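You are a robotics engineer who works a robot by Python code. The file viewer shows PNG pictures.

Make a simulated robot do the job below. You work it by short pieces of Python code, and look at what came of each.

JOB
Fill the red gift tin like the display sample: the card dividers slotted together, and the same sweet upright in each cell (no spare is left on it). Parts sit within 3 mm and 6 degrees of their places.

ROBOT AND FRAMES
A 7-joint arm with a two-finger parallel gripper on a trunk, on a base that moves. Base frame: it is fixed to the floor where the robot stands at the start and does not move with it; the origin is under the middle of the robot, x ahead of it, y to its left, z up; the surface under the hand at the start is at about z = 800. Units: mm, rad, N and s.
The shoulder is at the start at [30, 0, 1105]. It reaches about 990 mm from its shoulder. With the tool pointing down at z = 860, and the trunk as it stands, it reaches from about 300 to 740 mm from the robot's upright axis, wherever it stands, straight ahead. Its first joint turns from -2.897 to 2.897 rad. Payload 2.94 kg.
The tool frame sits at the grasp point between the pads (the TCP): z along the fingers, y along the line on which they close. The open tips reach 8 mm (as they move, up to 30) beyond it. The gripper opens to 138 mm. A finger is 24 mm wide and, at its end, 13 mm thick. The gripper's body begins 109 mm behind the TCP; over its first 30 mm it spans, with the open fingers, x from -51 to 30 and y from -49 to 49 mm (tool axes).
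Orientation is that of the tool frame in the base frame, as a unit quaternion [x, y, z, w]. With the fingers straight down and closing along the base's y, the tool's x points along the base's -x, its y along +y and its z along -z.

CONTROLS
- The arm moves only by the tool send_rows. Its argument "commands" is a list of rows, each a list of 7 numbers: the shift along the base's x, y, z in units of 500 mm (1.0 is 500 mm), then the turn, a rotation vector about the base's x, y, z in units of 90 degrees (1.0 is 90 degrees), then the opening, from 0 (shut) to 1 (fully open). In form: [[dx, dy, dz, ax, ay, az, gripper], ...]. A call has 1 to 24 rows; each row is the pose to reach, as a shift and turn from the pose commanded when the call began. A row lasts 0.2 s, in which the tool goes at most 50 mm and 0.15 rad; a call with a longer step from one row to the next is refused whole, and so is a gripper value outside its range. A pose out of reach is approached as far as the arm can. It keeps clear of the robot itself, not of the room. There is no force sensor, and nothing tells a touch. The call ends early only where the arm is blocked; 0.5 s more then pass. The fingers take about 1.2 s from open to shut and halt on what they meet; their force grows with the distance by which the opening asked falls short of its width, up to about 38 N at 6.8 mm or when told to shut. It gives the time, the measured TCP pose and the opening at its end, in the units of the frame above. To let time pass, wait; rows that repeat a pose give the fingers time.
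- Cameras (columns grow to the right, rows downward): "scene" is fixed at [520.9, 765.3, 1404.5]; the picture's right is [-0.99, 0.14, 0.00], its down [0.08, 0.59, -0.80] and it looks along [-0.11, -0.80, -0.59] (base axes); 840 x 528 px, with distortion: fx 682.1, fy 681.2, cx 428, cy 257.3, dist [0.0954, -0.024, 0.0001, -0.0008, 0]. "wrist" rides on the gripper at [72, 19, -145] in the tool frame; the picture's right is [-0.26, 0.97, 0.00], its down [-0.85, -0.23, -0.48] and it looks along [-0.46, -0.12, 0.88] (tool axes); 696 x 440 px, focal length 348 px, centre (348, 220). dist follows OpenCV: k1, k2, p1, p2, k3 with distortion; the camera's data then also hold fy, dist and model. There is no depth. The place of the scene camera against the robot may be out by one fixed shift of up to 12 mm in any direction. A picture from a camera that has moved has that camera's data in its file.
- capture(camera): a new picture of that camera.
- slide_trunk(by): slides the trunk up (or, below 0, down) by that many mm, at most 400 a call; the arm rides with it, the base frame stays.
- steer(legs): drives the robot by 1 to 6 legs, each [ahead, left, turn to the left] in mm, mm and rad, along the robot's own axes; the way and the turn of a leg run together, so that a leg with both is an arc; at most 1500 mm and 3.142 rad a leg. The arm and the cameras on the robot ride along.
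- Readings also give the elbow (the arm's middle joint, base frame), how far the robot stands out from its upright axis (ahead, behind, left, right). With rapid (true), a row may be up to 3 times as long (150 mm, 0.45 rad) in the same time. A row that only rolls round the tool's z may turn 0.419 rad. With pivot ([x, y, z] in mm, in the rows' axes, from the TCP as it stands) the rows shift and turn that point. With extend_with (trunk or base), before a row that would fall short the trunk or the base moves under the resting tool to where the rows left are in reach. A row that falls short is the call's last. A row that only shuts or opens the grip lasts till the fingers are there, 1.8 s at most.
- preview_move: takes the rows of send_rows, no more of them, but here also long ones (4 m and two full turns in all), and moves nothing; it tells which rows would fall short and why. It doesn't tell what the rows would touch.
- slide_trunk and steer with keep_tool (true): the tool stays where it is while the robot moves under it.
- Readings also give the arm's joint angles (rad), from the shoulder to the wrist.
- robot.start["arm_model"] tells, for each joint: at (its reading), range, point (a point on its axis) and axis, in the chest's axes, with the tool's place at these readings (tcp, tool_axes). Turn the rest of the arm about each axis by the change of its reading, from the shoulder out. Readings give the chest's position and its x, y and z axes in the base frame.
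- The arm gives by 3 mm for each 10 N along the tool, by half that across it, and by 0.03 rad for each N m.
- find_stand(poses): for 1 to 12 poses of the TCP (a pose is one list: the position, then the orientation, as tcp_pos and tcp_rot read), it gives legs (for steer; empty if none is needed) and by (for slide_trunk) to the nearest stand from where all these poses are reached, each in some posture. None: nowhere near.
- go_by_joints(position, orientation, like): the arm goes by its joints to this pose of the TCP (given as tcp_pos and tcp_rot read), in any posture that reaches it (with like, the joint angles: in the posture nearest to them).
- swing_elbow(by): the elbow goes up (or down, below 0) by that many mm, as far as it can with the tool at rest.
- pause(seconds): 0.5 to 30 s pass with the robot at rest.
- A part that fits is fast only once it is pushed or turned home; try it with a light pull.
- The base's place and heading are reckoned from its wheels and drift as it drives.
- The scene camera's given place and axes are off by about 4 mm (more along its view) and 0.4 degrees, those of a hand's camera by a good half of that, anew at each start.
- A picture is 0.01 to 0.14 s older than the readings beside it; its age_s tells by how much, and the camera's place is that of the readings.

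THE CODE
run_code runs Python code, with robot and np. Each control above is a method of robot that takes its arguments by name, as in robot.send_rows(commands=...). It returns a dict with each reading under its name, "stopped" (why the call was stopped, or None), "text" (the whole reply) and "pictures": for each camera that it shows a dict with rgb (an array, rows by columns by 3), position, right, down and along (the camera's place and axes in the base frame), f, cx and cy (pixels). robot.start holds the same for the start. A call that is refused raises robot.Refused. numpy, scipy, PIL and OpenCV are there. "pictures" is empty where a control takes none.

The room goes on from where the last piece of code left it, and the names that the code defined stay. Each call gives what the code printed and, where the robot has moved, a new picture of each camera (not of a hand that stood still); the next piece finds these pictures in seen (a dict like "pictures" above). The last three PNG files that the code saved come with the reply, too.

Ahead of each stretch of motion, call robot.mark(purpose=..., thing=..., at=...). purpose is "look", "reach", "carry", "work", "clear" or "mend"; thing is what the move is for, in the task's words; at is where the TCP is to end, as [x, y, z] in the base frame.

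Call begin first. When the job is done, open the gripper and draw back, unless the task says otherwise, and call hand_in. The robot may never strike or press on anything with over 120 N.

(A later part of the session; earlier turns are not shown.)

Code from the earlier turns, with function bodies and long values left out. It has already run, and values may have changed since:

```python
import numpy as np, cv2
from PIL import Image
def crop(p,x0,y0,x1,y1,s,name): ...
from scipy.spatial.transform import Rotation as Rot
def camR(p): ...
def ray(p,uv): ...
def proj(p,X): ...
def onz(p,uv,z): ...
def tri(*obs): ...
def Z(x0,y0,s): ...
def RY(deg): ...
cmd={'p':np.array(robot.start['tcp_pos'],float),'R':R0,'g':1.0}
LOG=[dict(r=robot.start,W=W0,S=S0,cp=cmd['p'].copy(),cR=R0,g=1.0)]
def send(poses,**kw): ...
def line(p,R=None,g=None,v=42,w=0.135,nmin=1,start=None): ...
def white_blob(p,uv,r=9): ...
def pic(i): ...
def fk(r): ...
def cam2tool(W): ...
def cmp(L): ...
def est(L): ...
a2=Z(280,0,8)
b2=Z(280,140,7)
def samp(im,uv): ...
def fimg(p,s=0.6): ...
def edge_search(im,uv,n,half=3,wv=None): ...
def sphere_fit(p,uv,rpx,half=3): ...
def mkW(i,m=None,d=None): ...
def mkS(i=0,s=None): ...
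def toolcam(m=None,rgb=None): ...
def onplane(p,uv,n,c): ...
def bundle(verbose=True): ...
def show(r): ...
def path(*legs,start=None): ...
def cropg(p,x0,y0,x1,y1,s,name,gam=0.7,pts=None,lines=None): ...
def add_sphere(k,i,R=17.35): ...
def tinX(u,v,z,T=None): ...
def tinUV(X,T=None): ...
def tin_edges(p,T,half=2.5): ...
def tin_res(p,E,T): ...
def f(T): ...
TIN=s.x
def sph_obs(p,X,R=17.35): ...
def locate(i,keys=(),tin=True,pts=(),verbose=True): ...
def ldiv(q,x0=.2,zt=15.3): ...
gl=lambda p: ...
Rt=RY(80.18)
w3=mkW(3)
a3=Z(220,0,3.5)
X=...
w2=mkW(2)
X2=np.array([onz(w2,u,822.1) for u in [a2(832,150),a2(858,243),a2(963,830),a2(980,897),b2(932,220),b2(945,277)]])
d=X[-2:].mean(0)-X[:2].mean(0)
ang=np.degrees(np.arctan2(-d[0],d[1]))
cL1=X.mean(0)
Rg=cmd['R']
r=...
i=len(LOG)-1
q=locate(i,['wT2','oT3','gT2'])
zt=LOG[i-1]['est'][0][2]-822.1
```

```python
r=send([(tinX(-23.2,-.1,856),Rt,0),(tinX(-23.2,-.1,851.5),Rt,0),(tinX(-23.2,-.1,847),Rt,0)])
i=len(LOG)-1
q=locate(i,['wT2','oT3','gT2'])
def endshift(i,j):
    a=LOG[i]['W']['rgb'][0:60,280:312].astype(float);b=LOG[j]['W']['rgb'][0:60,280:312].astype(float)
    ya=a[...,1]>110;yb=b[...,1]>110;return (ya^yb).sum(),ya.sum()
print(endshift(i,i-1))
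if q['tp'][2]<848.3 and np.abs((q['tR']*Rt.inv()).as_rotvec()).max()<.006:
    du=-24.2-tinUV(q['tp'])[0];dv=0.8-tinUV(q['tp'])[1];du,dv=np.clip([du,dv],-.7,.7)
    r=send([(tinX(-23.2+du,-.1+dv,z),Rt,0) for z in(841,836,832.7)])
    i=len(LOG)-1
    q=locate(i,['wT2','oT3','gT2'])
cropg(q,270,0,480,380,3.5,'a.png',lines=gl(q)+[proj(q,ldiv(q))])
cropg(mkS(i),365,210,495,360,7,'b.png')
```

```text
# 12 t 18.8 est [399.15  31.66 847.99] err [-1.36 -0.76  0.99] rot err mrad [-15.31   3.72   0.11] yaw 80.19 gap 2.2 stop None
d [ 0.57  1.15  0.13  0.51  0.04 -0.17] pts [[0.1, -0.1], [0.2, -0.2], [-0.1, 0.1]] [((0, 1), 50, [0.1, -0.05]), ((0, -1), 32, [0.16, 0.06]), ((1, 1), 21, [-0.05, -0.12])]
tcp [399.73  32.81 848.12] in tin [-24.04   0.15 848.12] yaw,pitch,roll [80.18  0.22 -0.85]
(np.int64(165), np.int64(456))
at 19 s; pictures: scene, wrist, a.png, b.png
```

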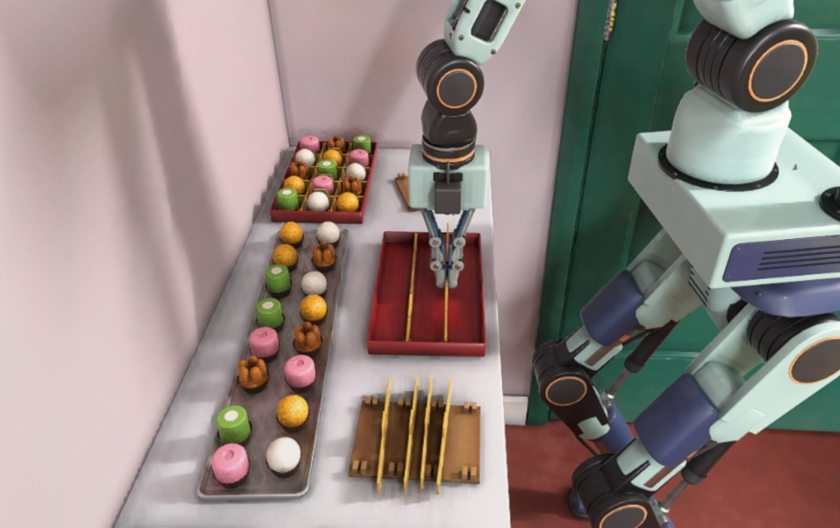

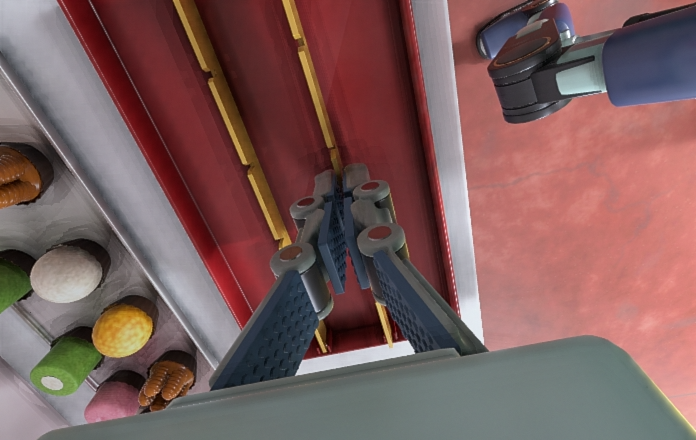

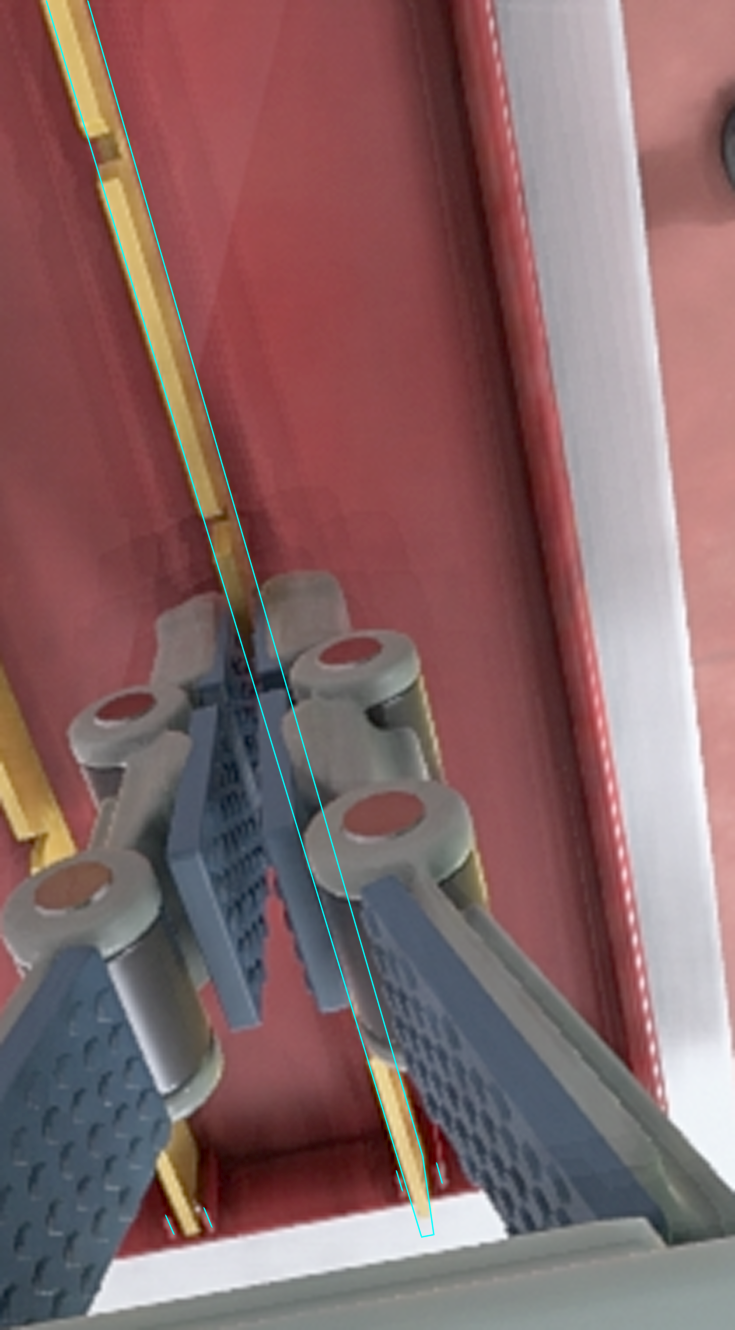

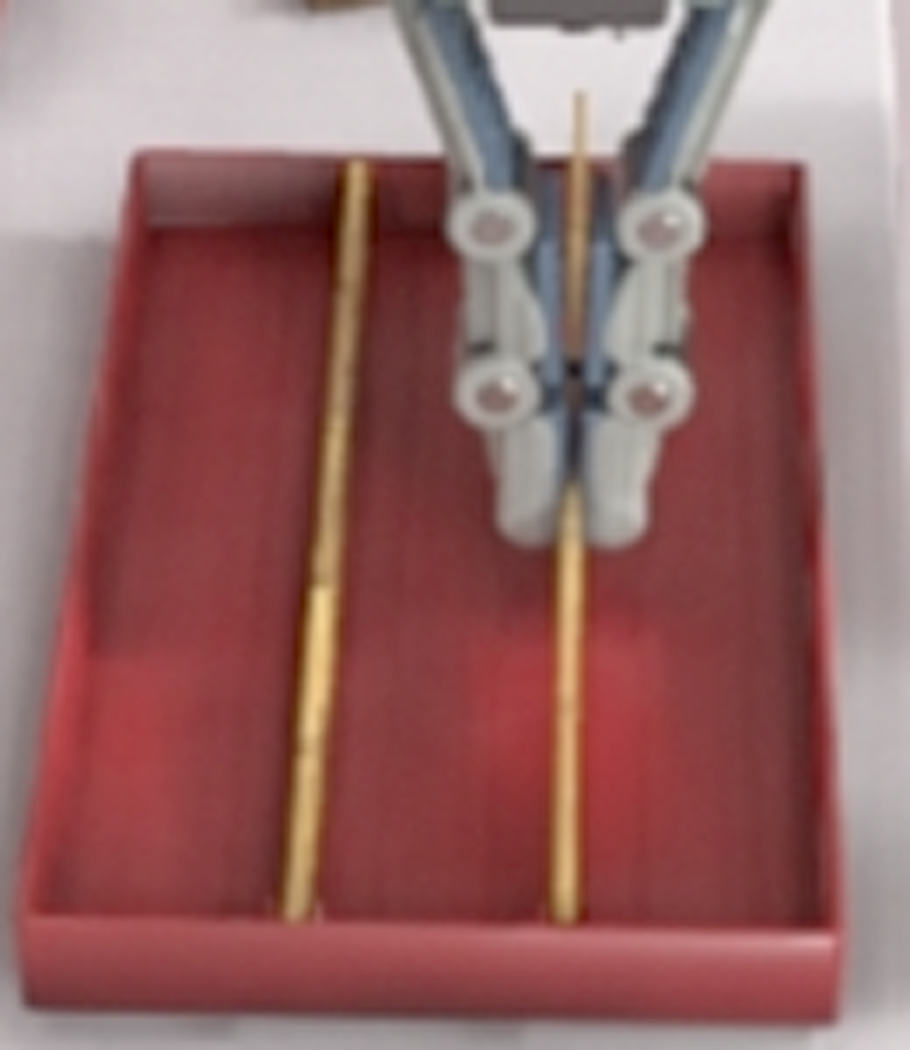

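```python
for k,j in(('a',11),('b',12),('c',6)):
    A=cv2.resize(LOG[j]['W']['rgb'][25:65,280:320],None,fx=14,fy=14,interpolation=cv2.INTER_CUBIC)
    B=cv2.resize(LOG[j]['W']['rgb'][135:175,315:355],None,fx=14,fy=14,interpolation=cv2.INTER_CUBIC)
    C=cv2.resize(LOG[j]['W']['rgb'][320:360,370:410],None,fx=14,fy=14,interpolation=cv2.INTER_CUBIC)
    Image.fromarray((255*(np.hstack([A,B,C])/255.)**.75).astype(np.uint8)).save(k+'.png')
```

```text
at 19 s; pictures: a.png, b.png, c.png
```

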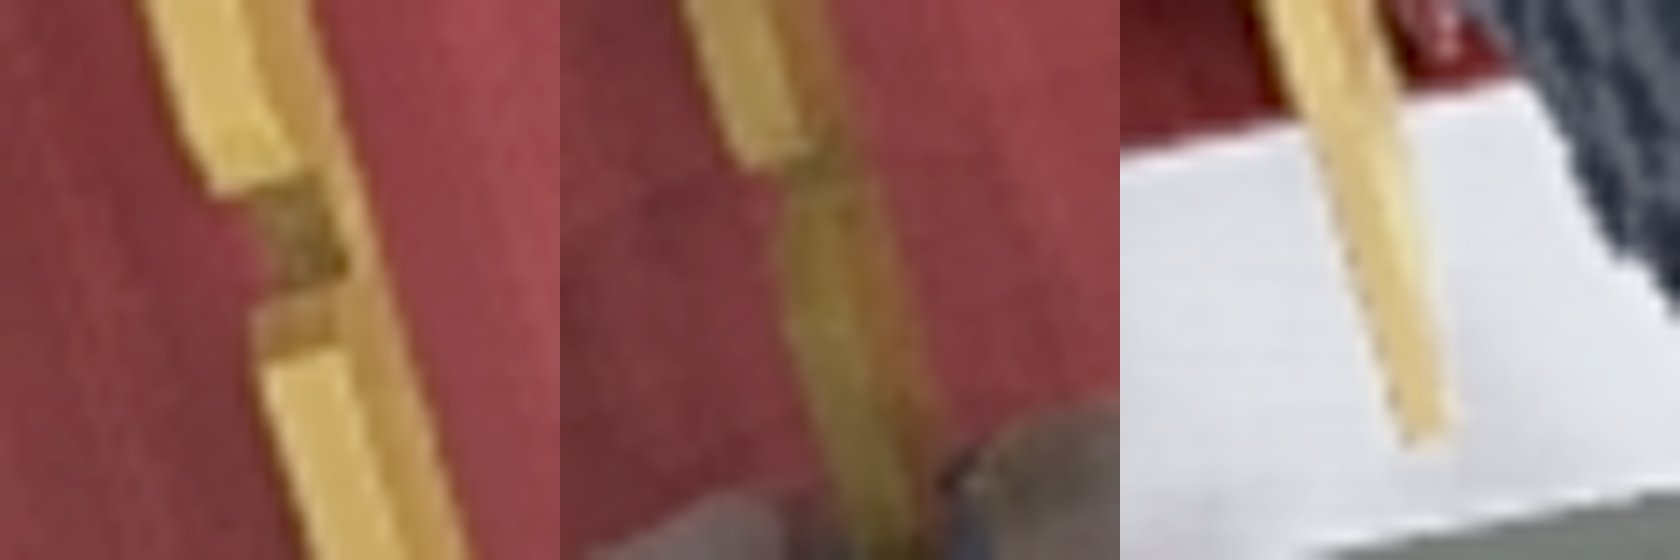

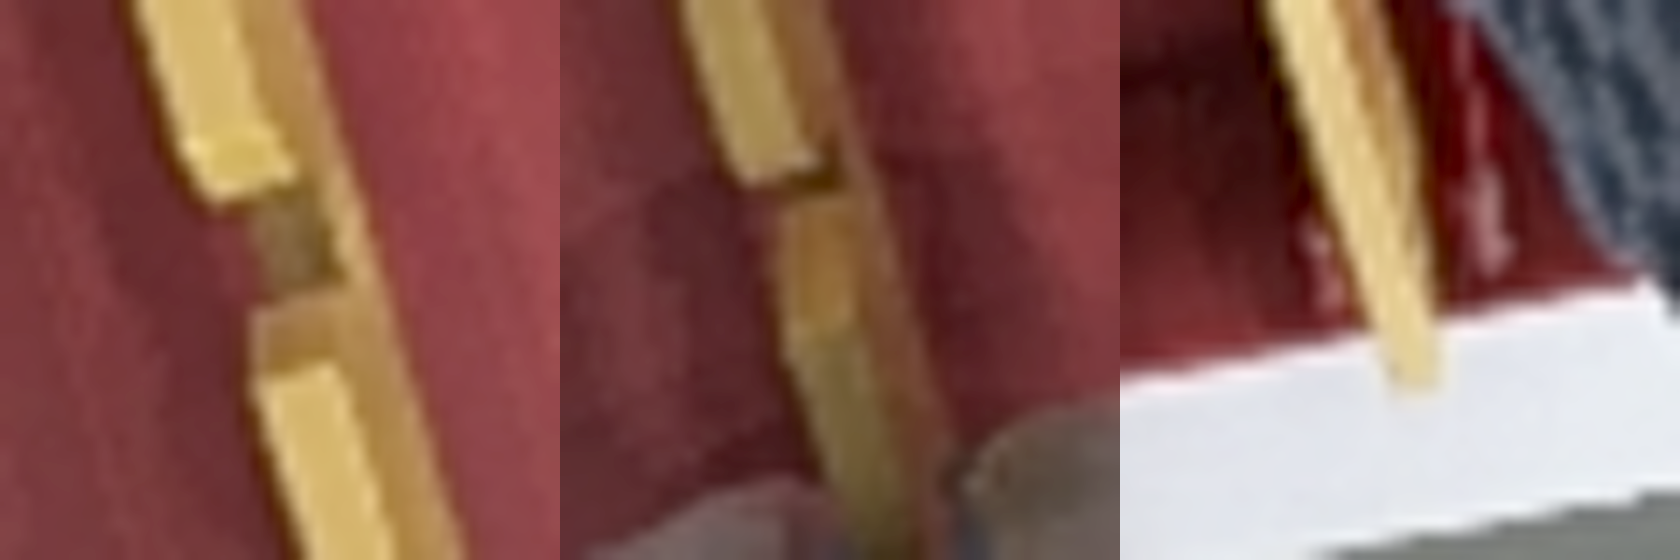

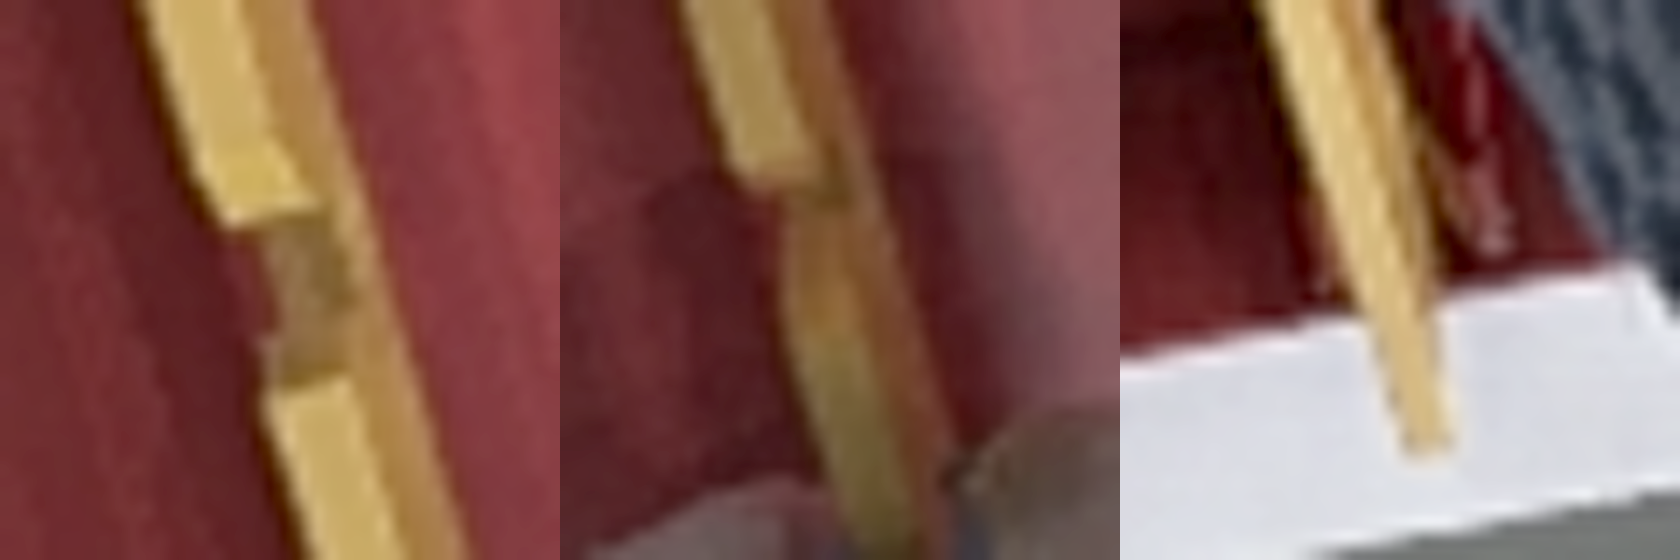

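```python
uax=tinX(1,0,0)-tinX(0,0,0);vax=tinX(0,1,0)-tinX(0,0,0)
tl=lambda d:Rot.from_rotvec(uax*np.radians(d))*Rt
robot.mark(purpose='mend',thing='second long card divider',at=tinX(-24.2,0.7,844).tolist())
r=send([(tinX(-23.3,.8,850.5),Rt,0),(tinX(-23.3,1.7,850.5),Rt,0),(tinX(-23.3,1.4,847.5),tl(.8),0),(tinX(-23.3,1.0,844),tl(1.6),0)])
i=len(LOG)-1
q=locate(i,['wT2','oT3','gT2'])
def inhand(js,name):
    rows=[]
    for j in js:
        im=LOG[j]['W']['rgb'];rows.append(np.hstack([cv2.resize(im[y:y+40,x:x+40],None,fx=10,fy=10,interpolation=cv2.INTER_CUBIC) for x,y in((280,25),(315,135),(370,320))]))
    Image.fromarray((255*(np.vstack(rows)/255.)**.75).astype(np.uint8)).save(name)
inhand([12,i],'a.png')
cropg(mkS(i),365,210,495,360,7,'b.png')
```

```text
# 13 t 20.0 est [400.37  32.82 844.35] err [-0.24 -0.7   0.35] rot err mrad [0.57 2.22 0.57] yaw 80.21 gap 2.2 stop None
d [-0.59  0.61 -0.9   0.09  0.08  0.14] pts [[0.1, 0.1], [0.2, 0.1], [-0.1, 0.0]] [((0, 1), 46, [0.14, -0.01]), ((0, -1), 33, [0.08, -0.0]), ((1, 1), 20, [-0.05, 0.04])]
tcp [399.78  33.43 843.45] in tin [-24.1    0.77 843.45] yaw,pitch,roll [80.22 -0.14  1.61]
at 20 s; pictures: scene, wrist, a.png, b.png
```

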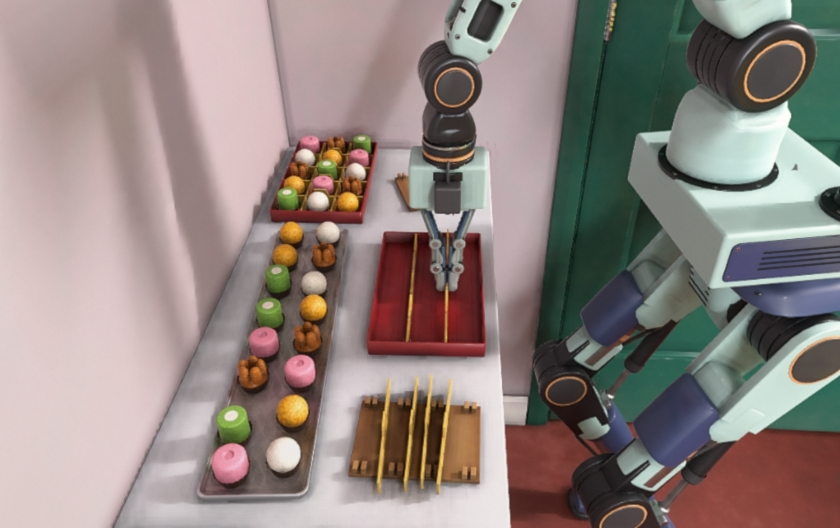

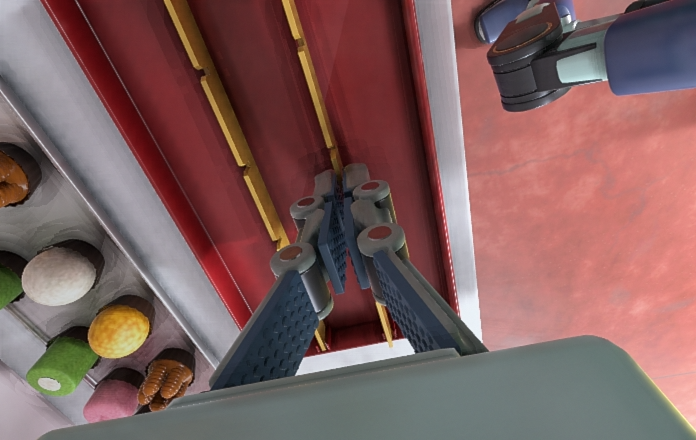

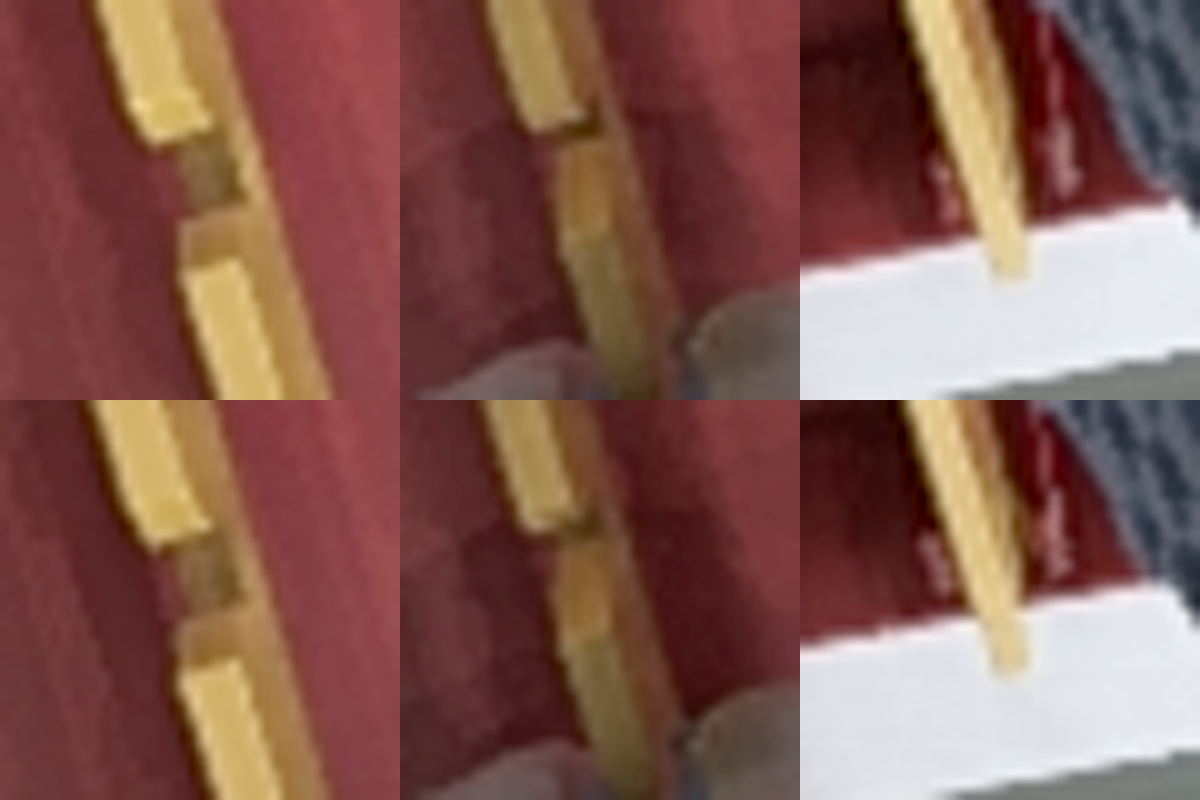

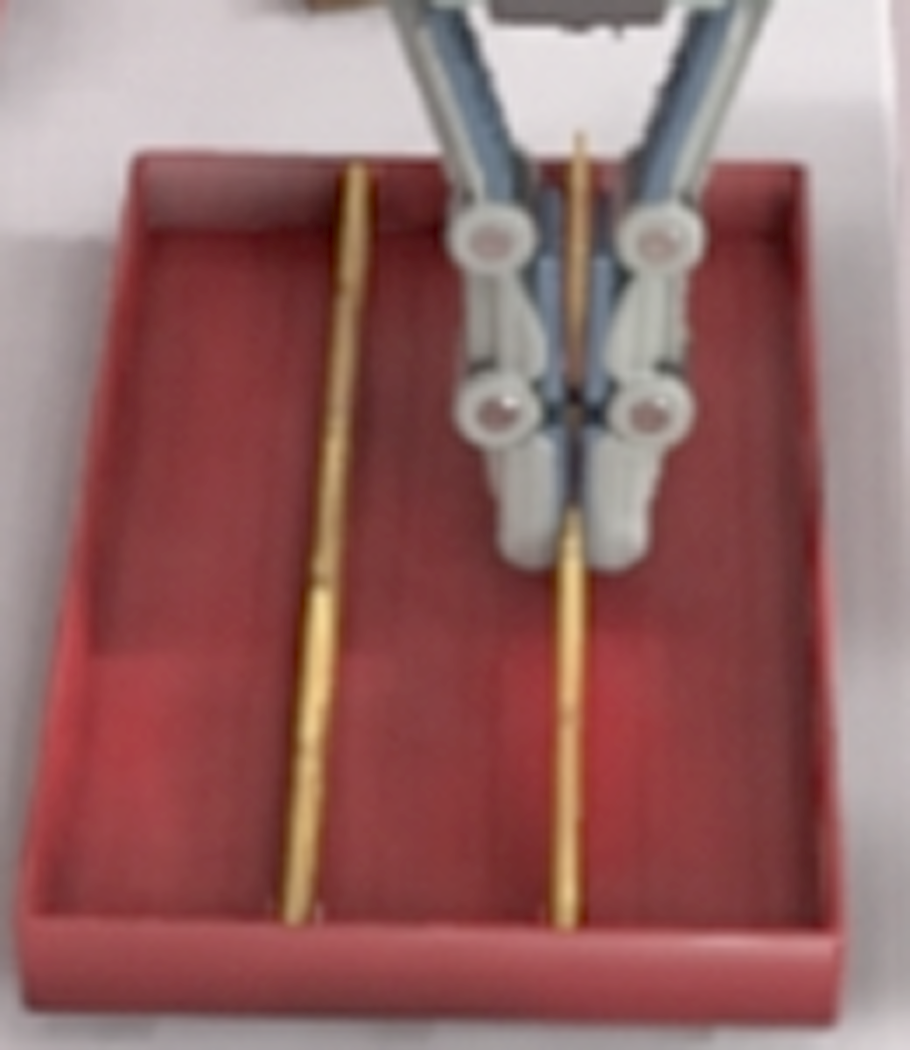

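```python
robot.mark(purpose='carry',thing='second long card divider',at=tinX(-24.2,0.7,834).tolist())
r=send([(tinX(-23.3,1.2,z),tl(1.6),0) for z in(840,836,833)])
i=len(LOG)-1
q=locate(i,['wT2','oT3','gT2'],tin=False)
print([(e[:2],np.round(np.median(x),2)) for E in [[e for e in tin_edges(q,TIN,4) if not e[2]]] for e,x in zip(E,tin_res(q,E,TIN))])
for j in (0,9,i):
    p=mkS(j);E=tin_edges(p,TIN);print(j,[(e[:2],np.round(np.median(x),2)) for e,x in zip(E,tin_res(p,E,TIN))])
inhand([i-1,i],'a.png')
cropg(mkS(i),365,210,495,360,7,'b.png')
```

```text
# 14 t 20.8 est [401.07  34.16 834.5 ] err [0.43 0.44 1.5 ] rot err mrad [ 3.51 -0.09 -0.4 ] yaw 80.16 gap 2.2 stop None
d [-0.48  0.28 -0.52  0.04  0.23  0.09] pts [[0.2, -0.1], [0.1, 0.1], [-0.0, -0.1]] []
tcp [400.58  34.43 833.98] in tin [-23.48   1.89 833.98] yaw,pitch,roll [80.17 -0.27  1.78]
[((0, 1), np.float64(0.38)), ((0, -1), np.float64(-0.48)), ((1, 1), np.float64(0.4))]
0 [((0, 1), np.float64(-0.14)), ((0, -1), np.float64(-0.46)), ((1, 1), np.float64(-0.22)), ((1, -1), np.float64(-0.26))]
9 [((0, 1), np.float64(0.09)), ((0, -1), np.float64(-0.78)), ((1, 1), np.float64(-0.21)), ((1, -1), np.float64(-0.38))]
14 [((0, 1), np.float64(0.49)), ((0, -1), np.float64(-1.2)), ((1, 1), np.float64(0.62)), ((1, -1), np.float64(-1.62))]
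at 21 s; pictures: scene, wrist, a.png, b.png
```

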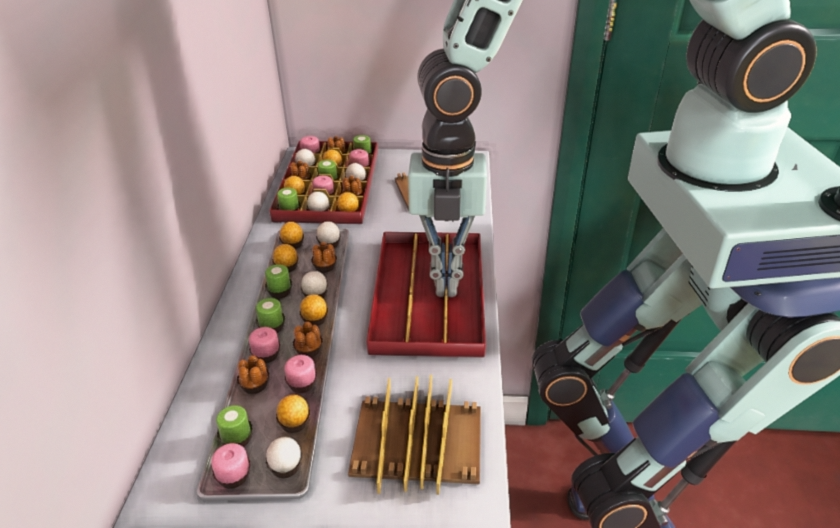

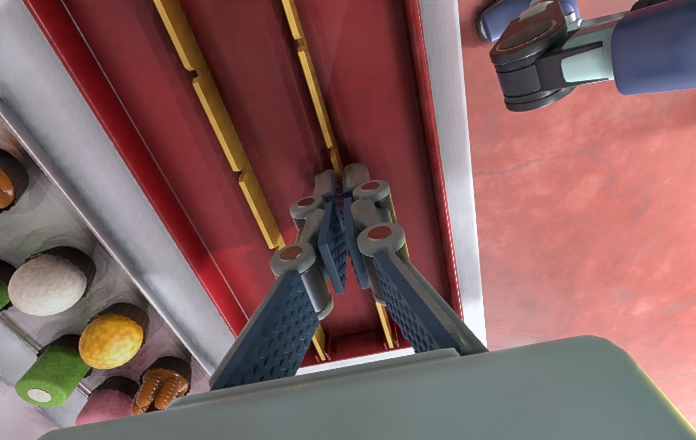

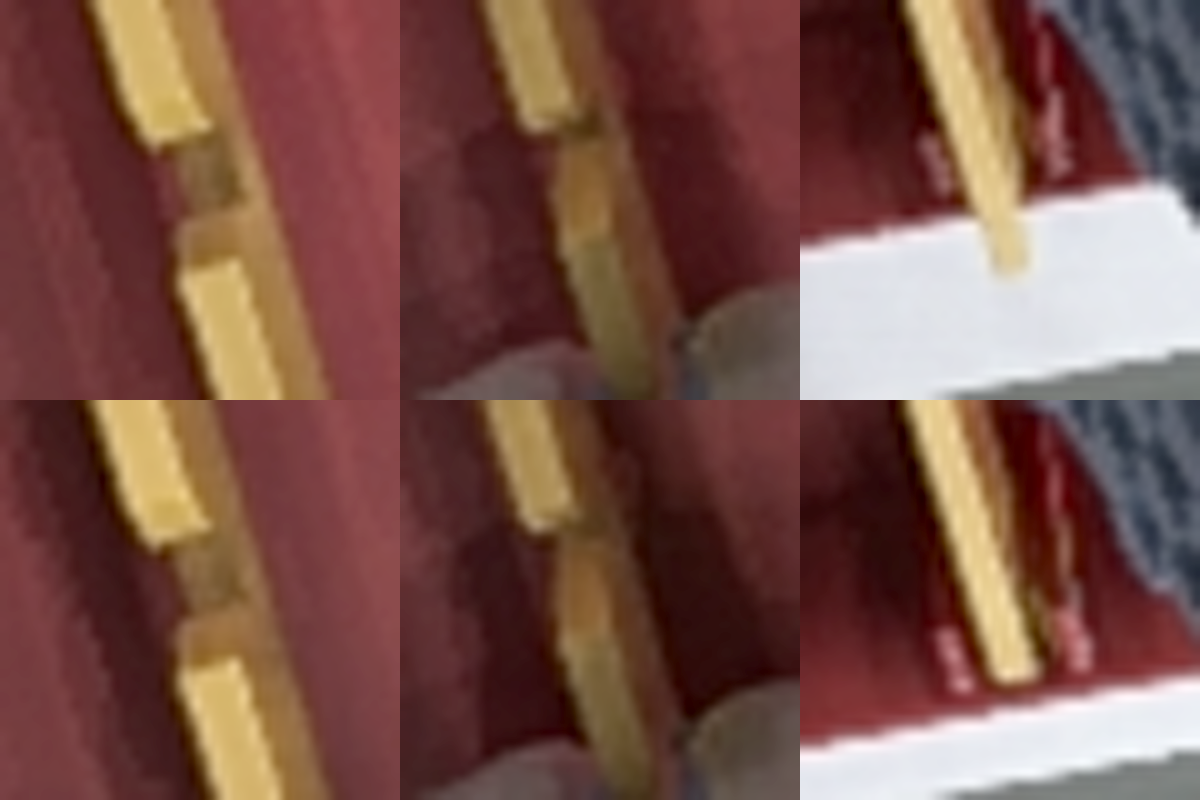

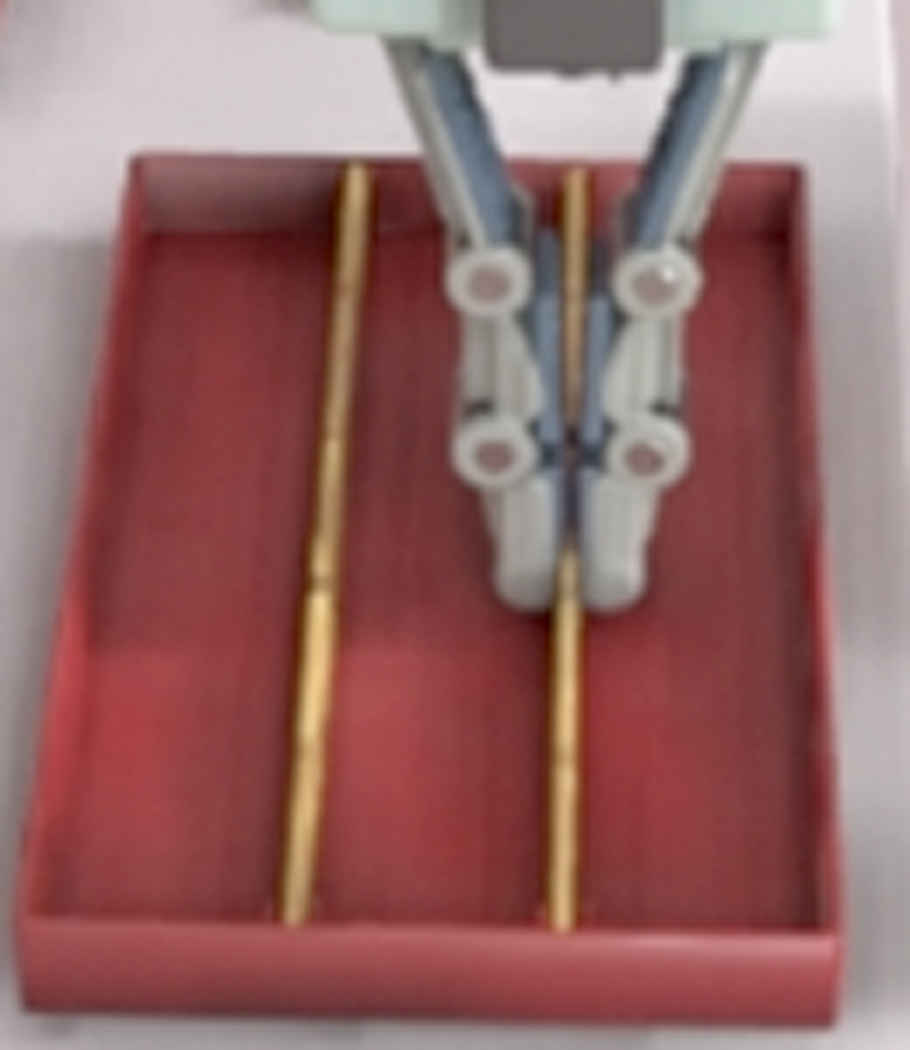

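```python
robot.mark(purpose='clear',thing='second long card divider',at=tinX(-23,3,880).tolist())
r=send([(cmd['p'],tl(1.6),.1),(tinX(-23.3,1.2,852),tl(1),.1),(tinX(-23,8,885),Rt,.1)])
robot.mark(purpose='reach',thing='first cross card divider',at=[441.8,283.9,845])
r=send(path(dict(p=[428,215,905],R=RY(76),g=.09)))
cropg(LOG[-2]['W'],0,0,696,440,2,'a.png')
cropg(LOG[-1]['W'],120,30,480,380,4,'b.png')
```

```text
# 15 t 22.3 est [401.04  38.89 884.74] err [-1.05 -1.48 -0.26] rot err mrad [ 1.21 -1.23 -2.19] yaw 80.05 gap 14.0 stop None
# 16 t 23.8 est [428.35 215.42 905.52] err [0.35 0.42 0.52] rot err mrad [-5.01 -1.21 -1.54] yaw 75.91 gap 12.8 stop None
at 24 s; pictures: scene, wrist, a.png, b.png
```

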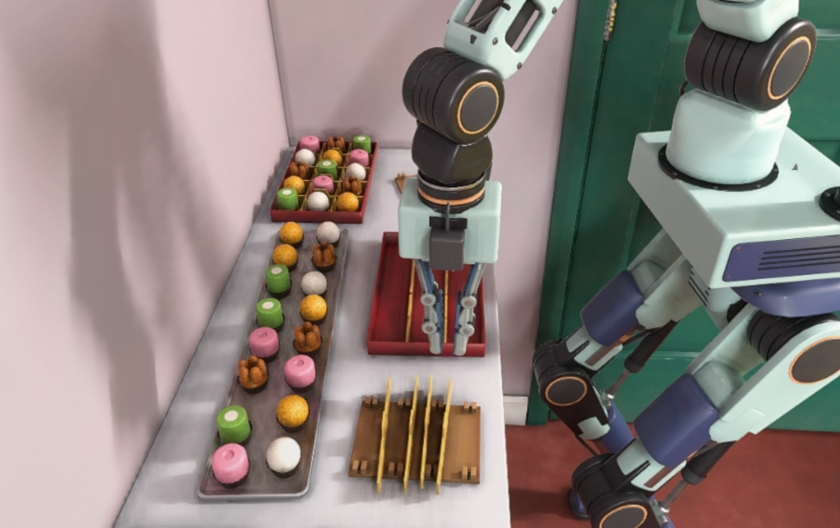

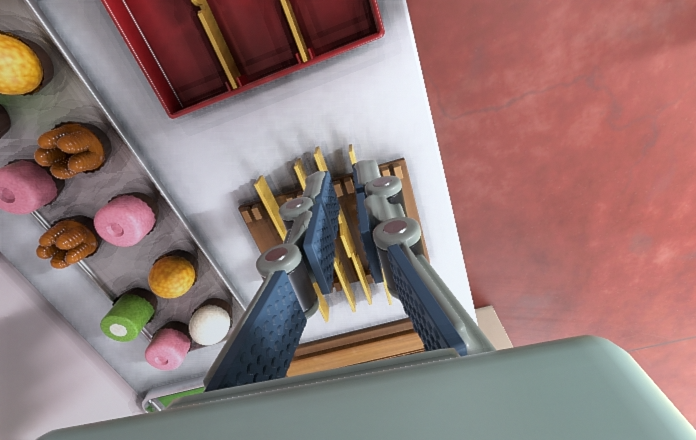

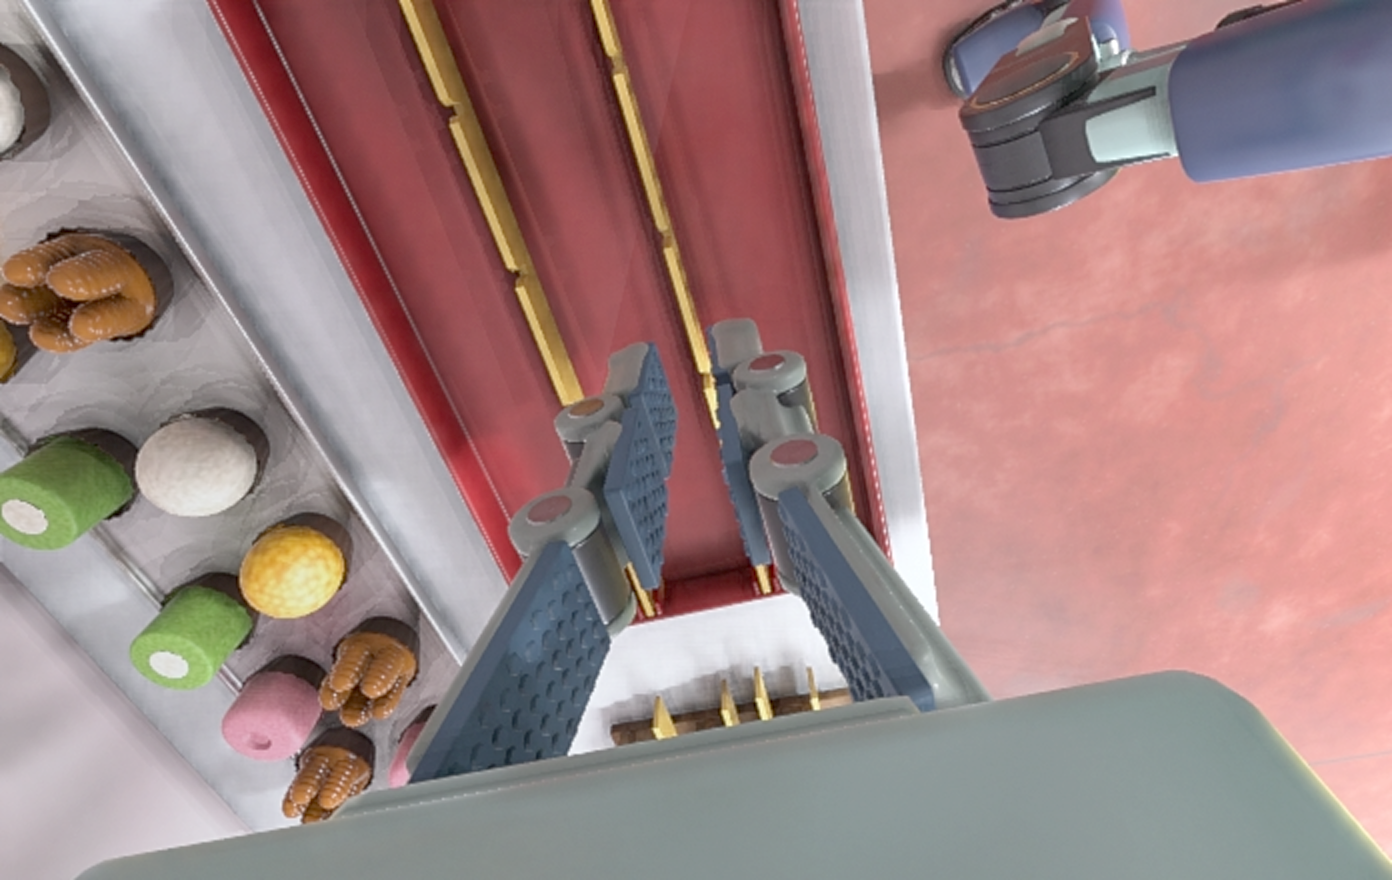

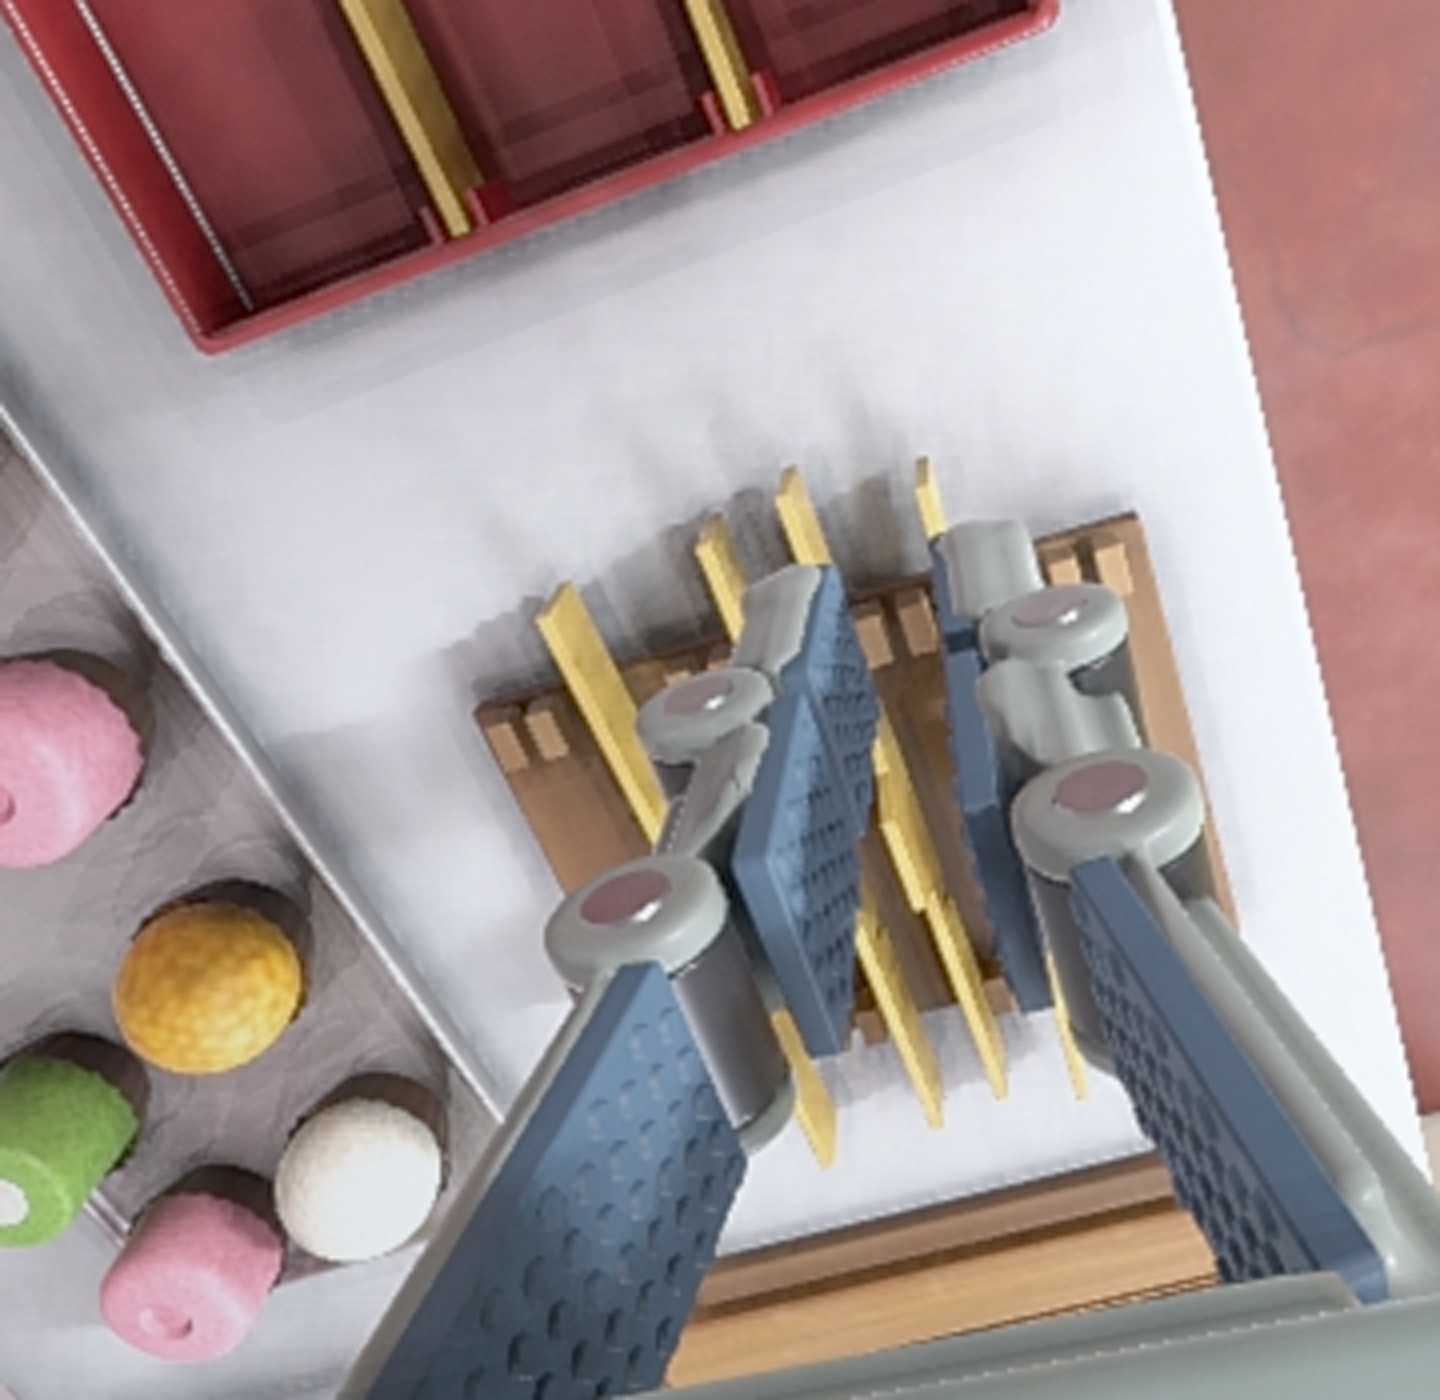

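```python
r=send(path(dict(p=[441.8,283.9,878],R=RY(75.3),g=.085)))
i=len(LOG)-1
cropg(LOG[-1]['W'],160,0,460,170,5,'a.png')
cropg(LOG[-1]['W'],160,150,460,320,5,'b.png')
cropg(LOG[-1]['S'],340,350,500,500,7,'c.png')
```

```text
# 17 t 24.6 est [440.21 282.04 879.58] err [-1.59 -1.86  1.58] rot err mrad [-3.01 -1.01  2.18] yaw 75.42 gap 12.8 stop None
at 25 s; pictures: scene, wrist, a.png, b.png, c.png
```

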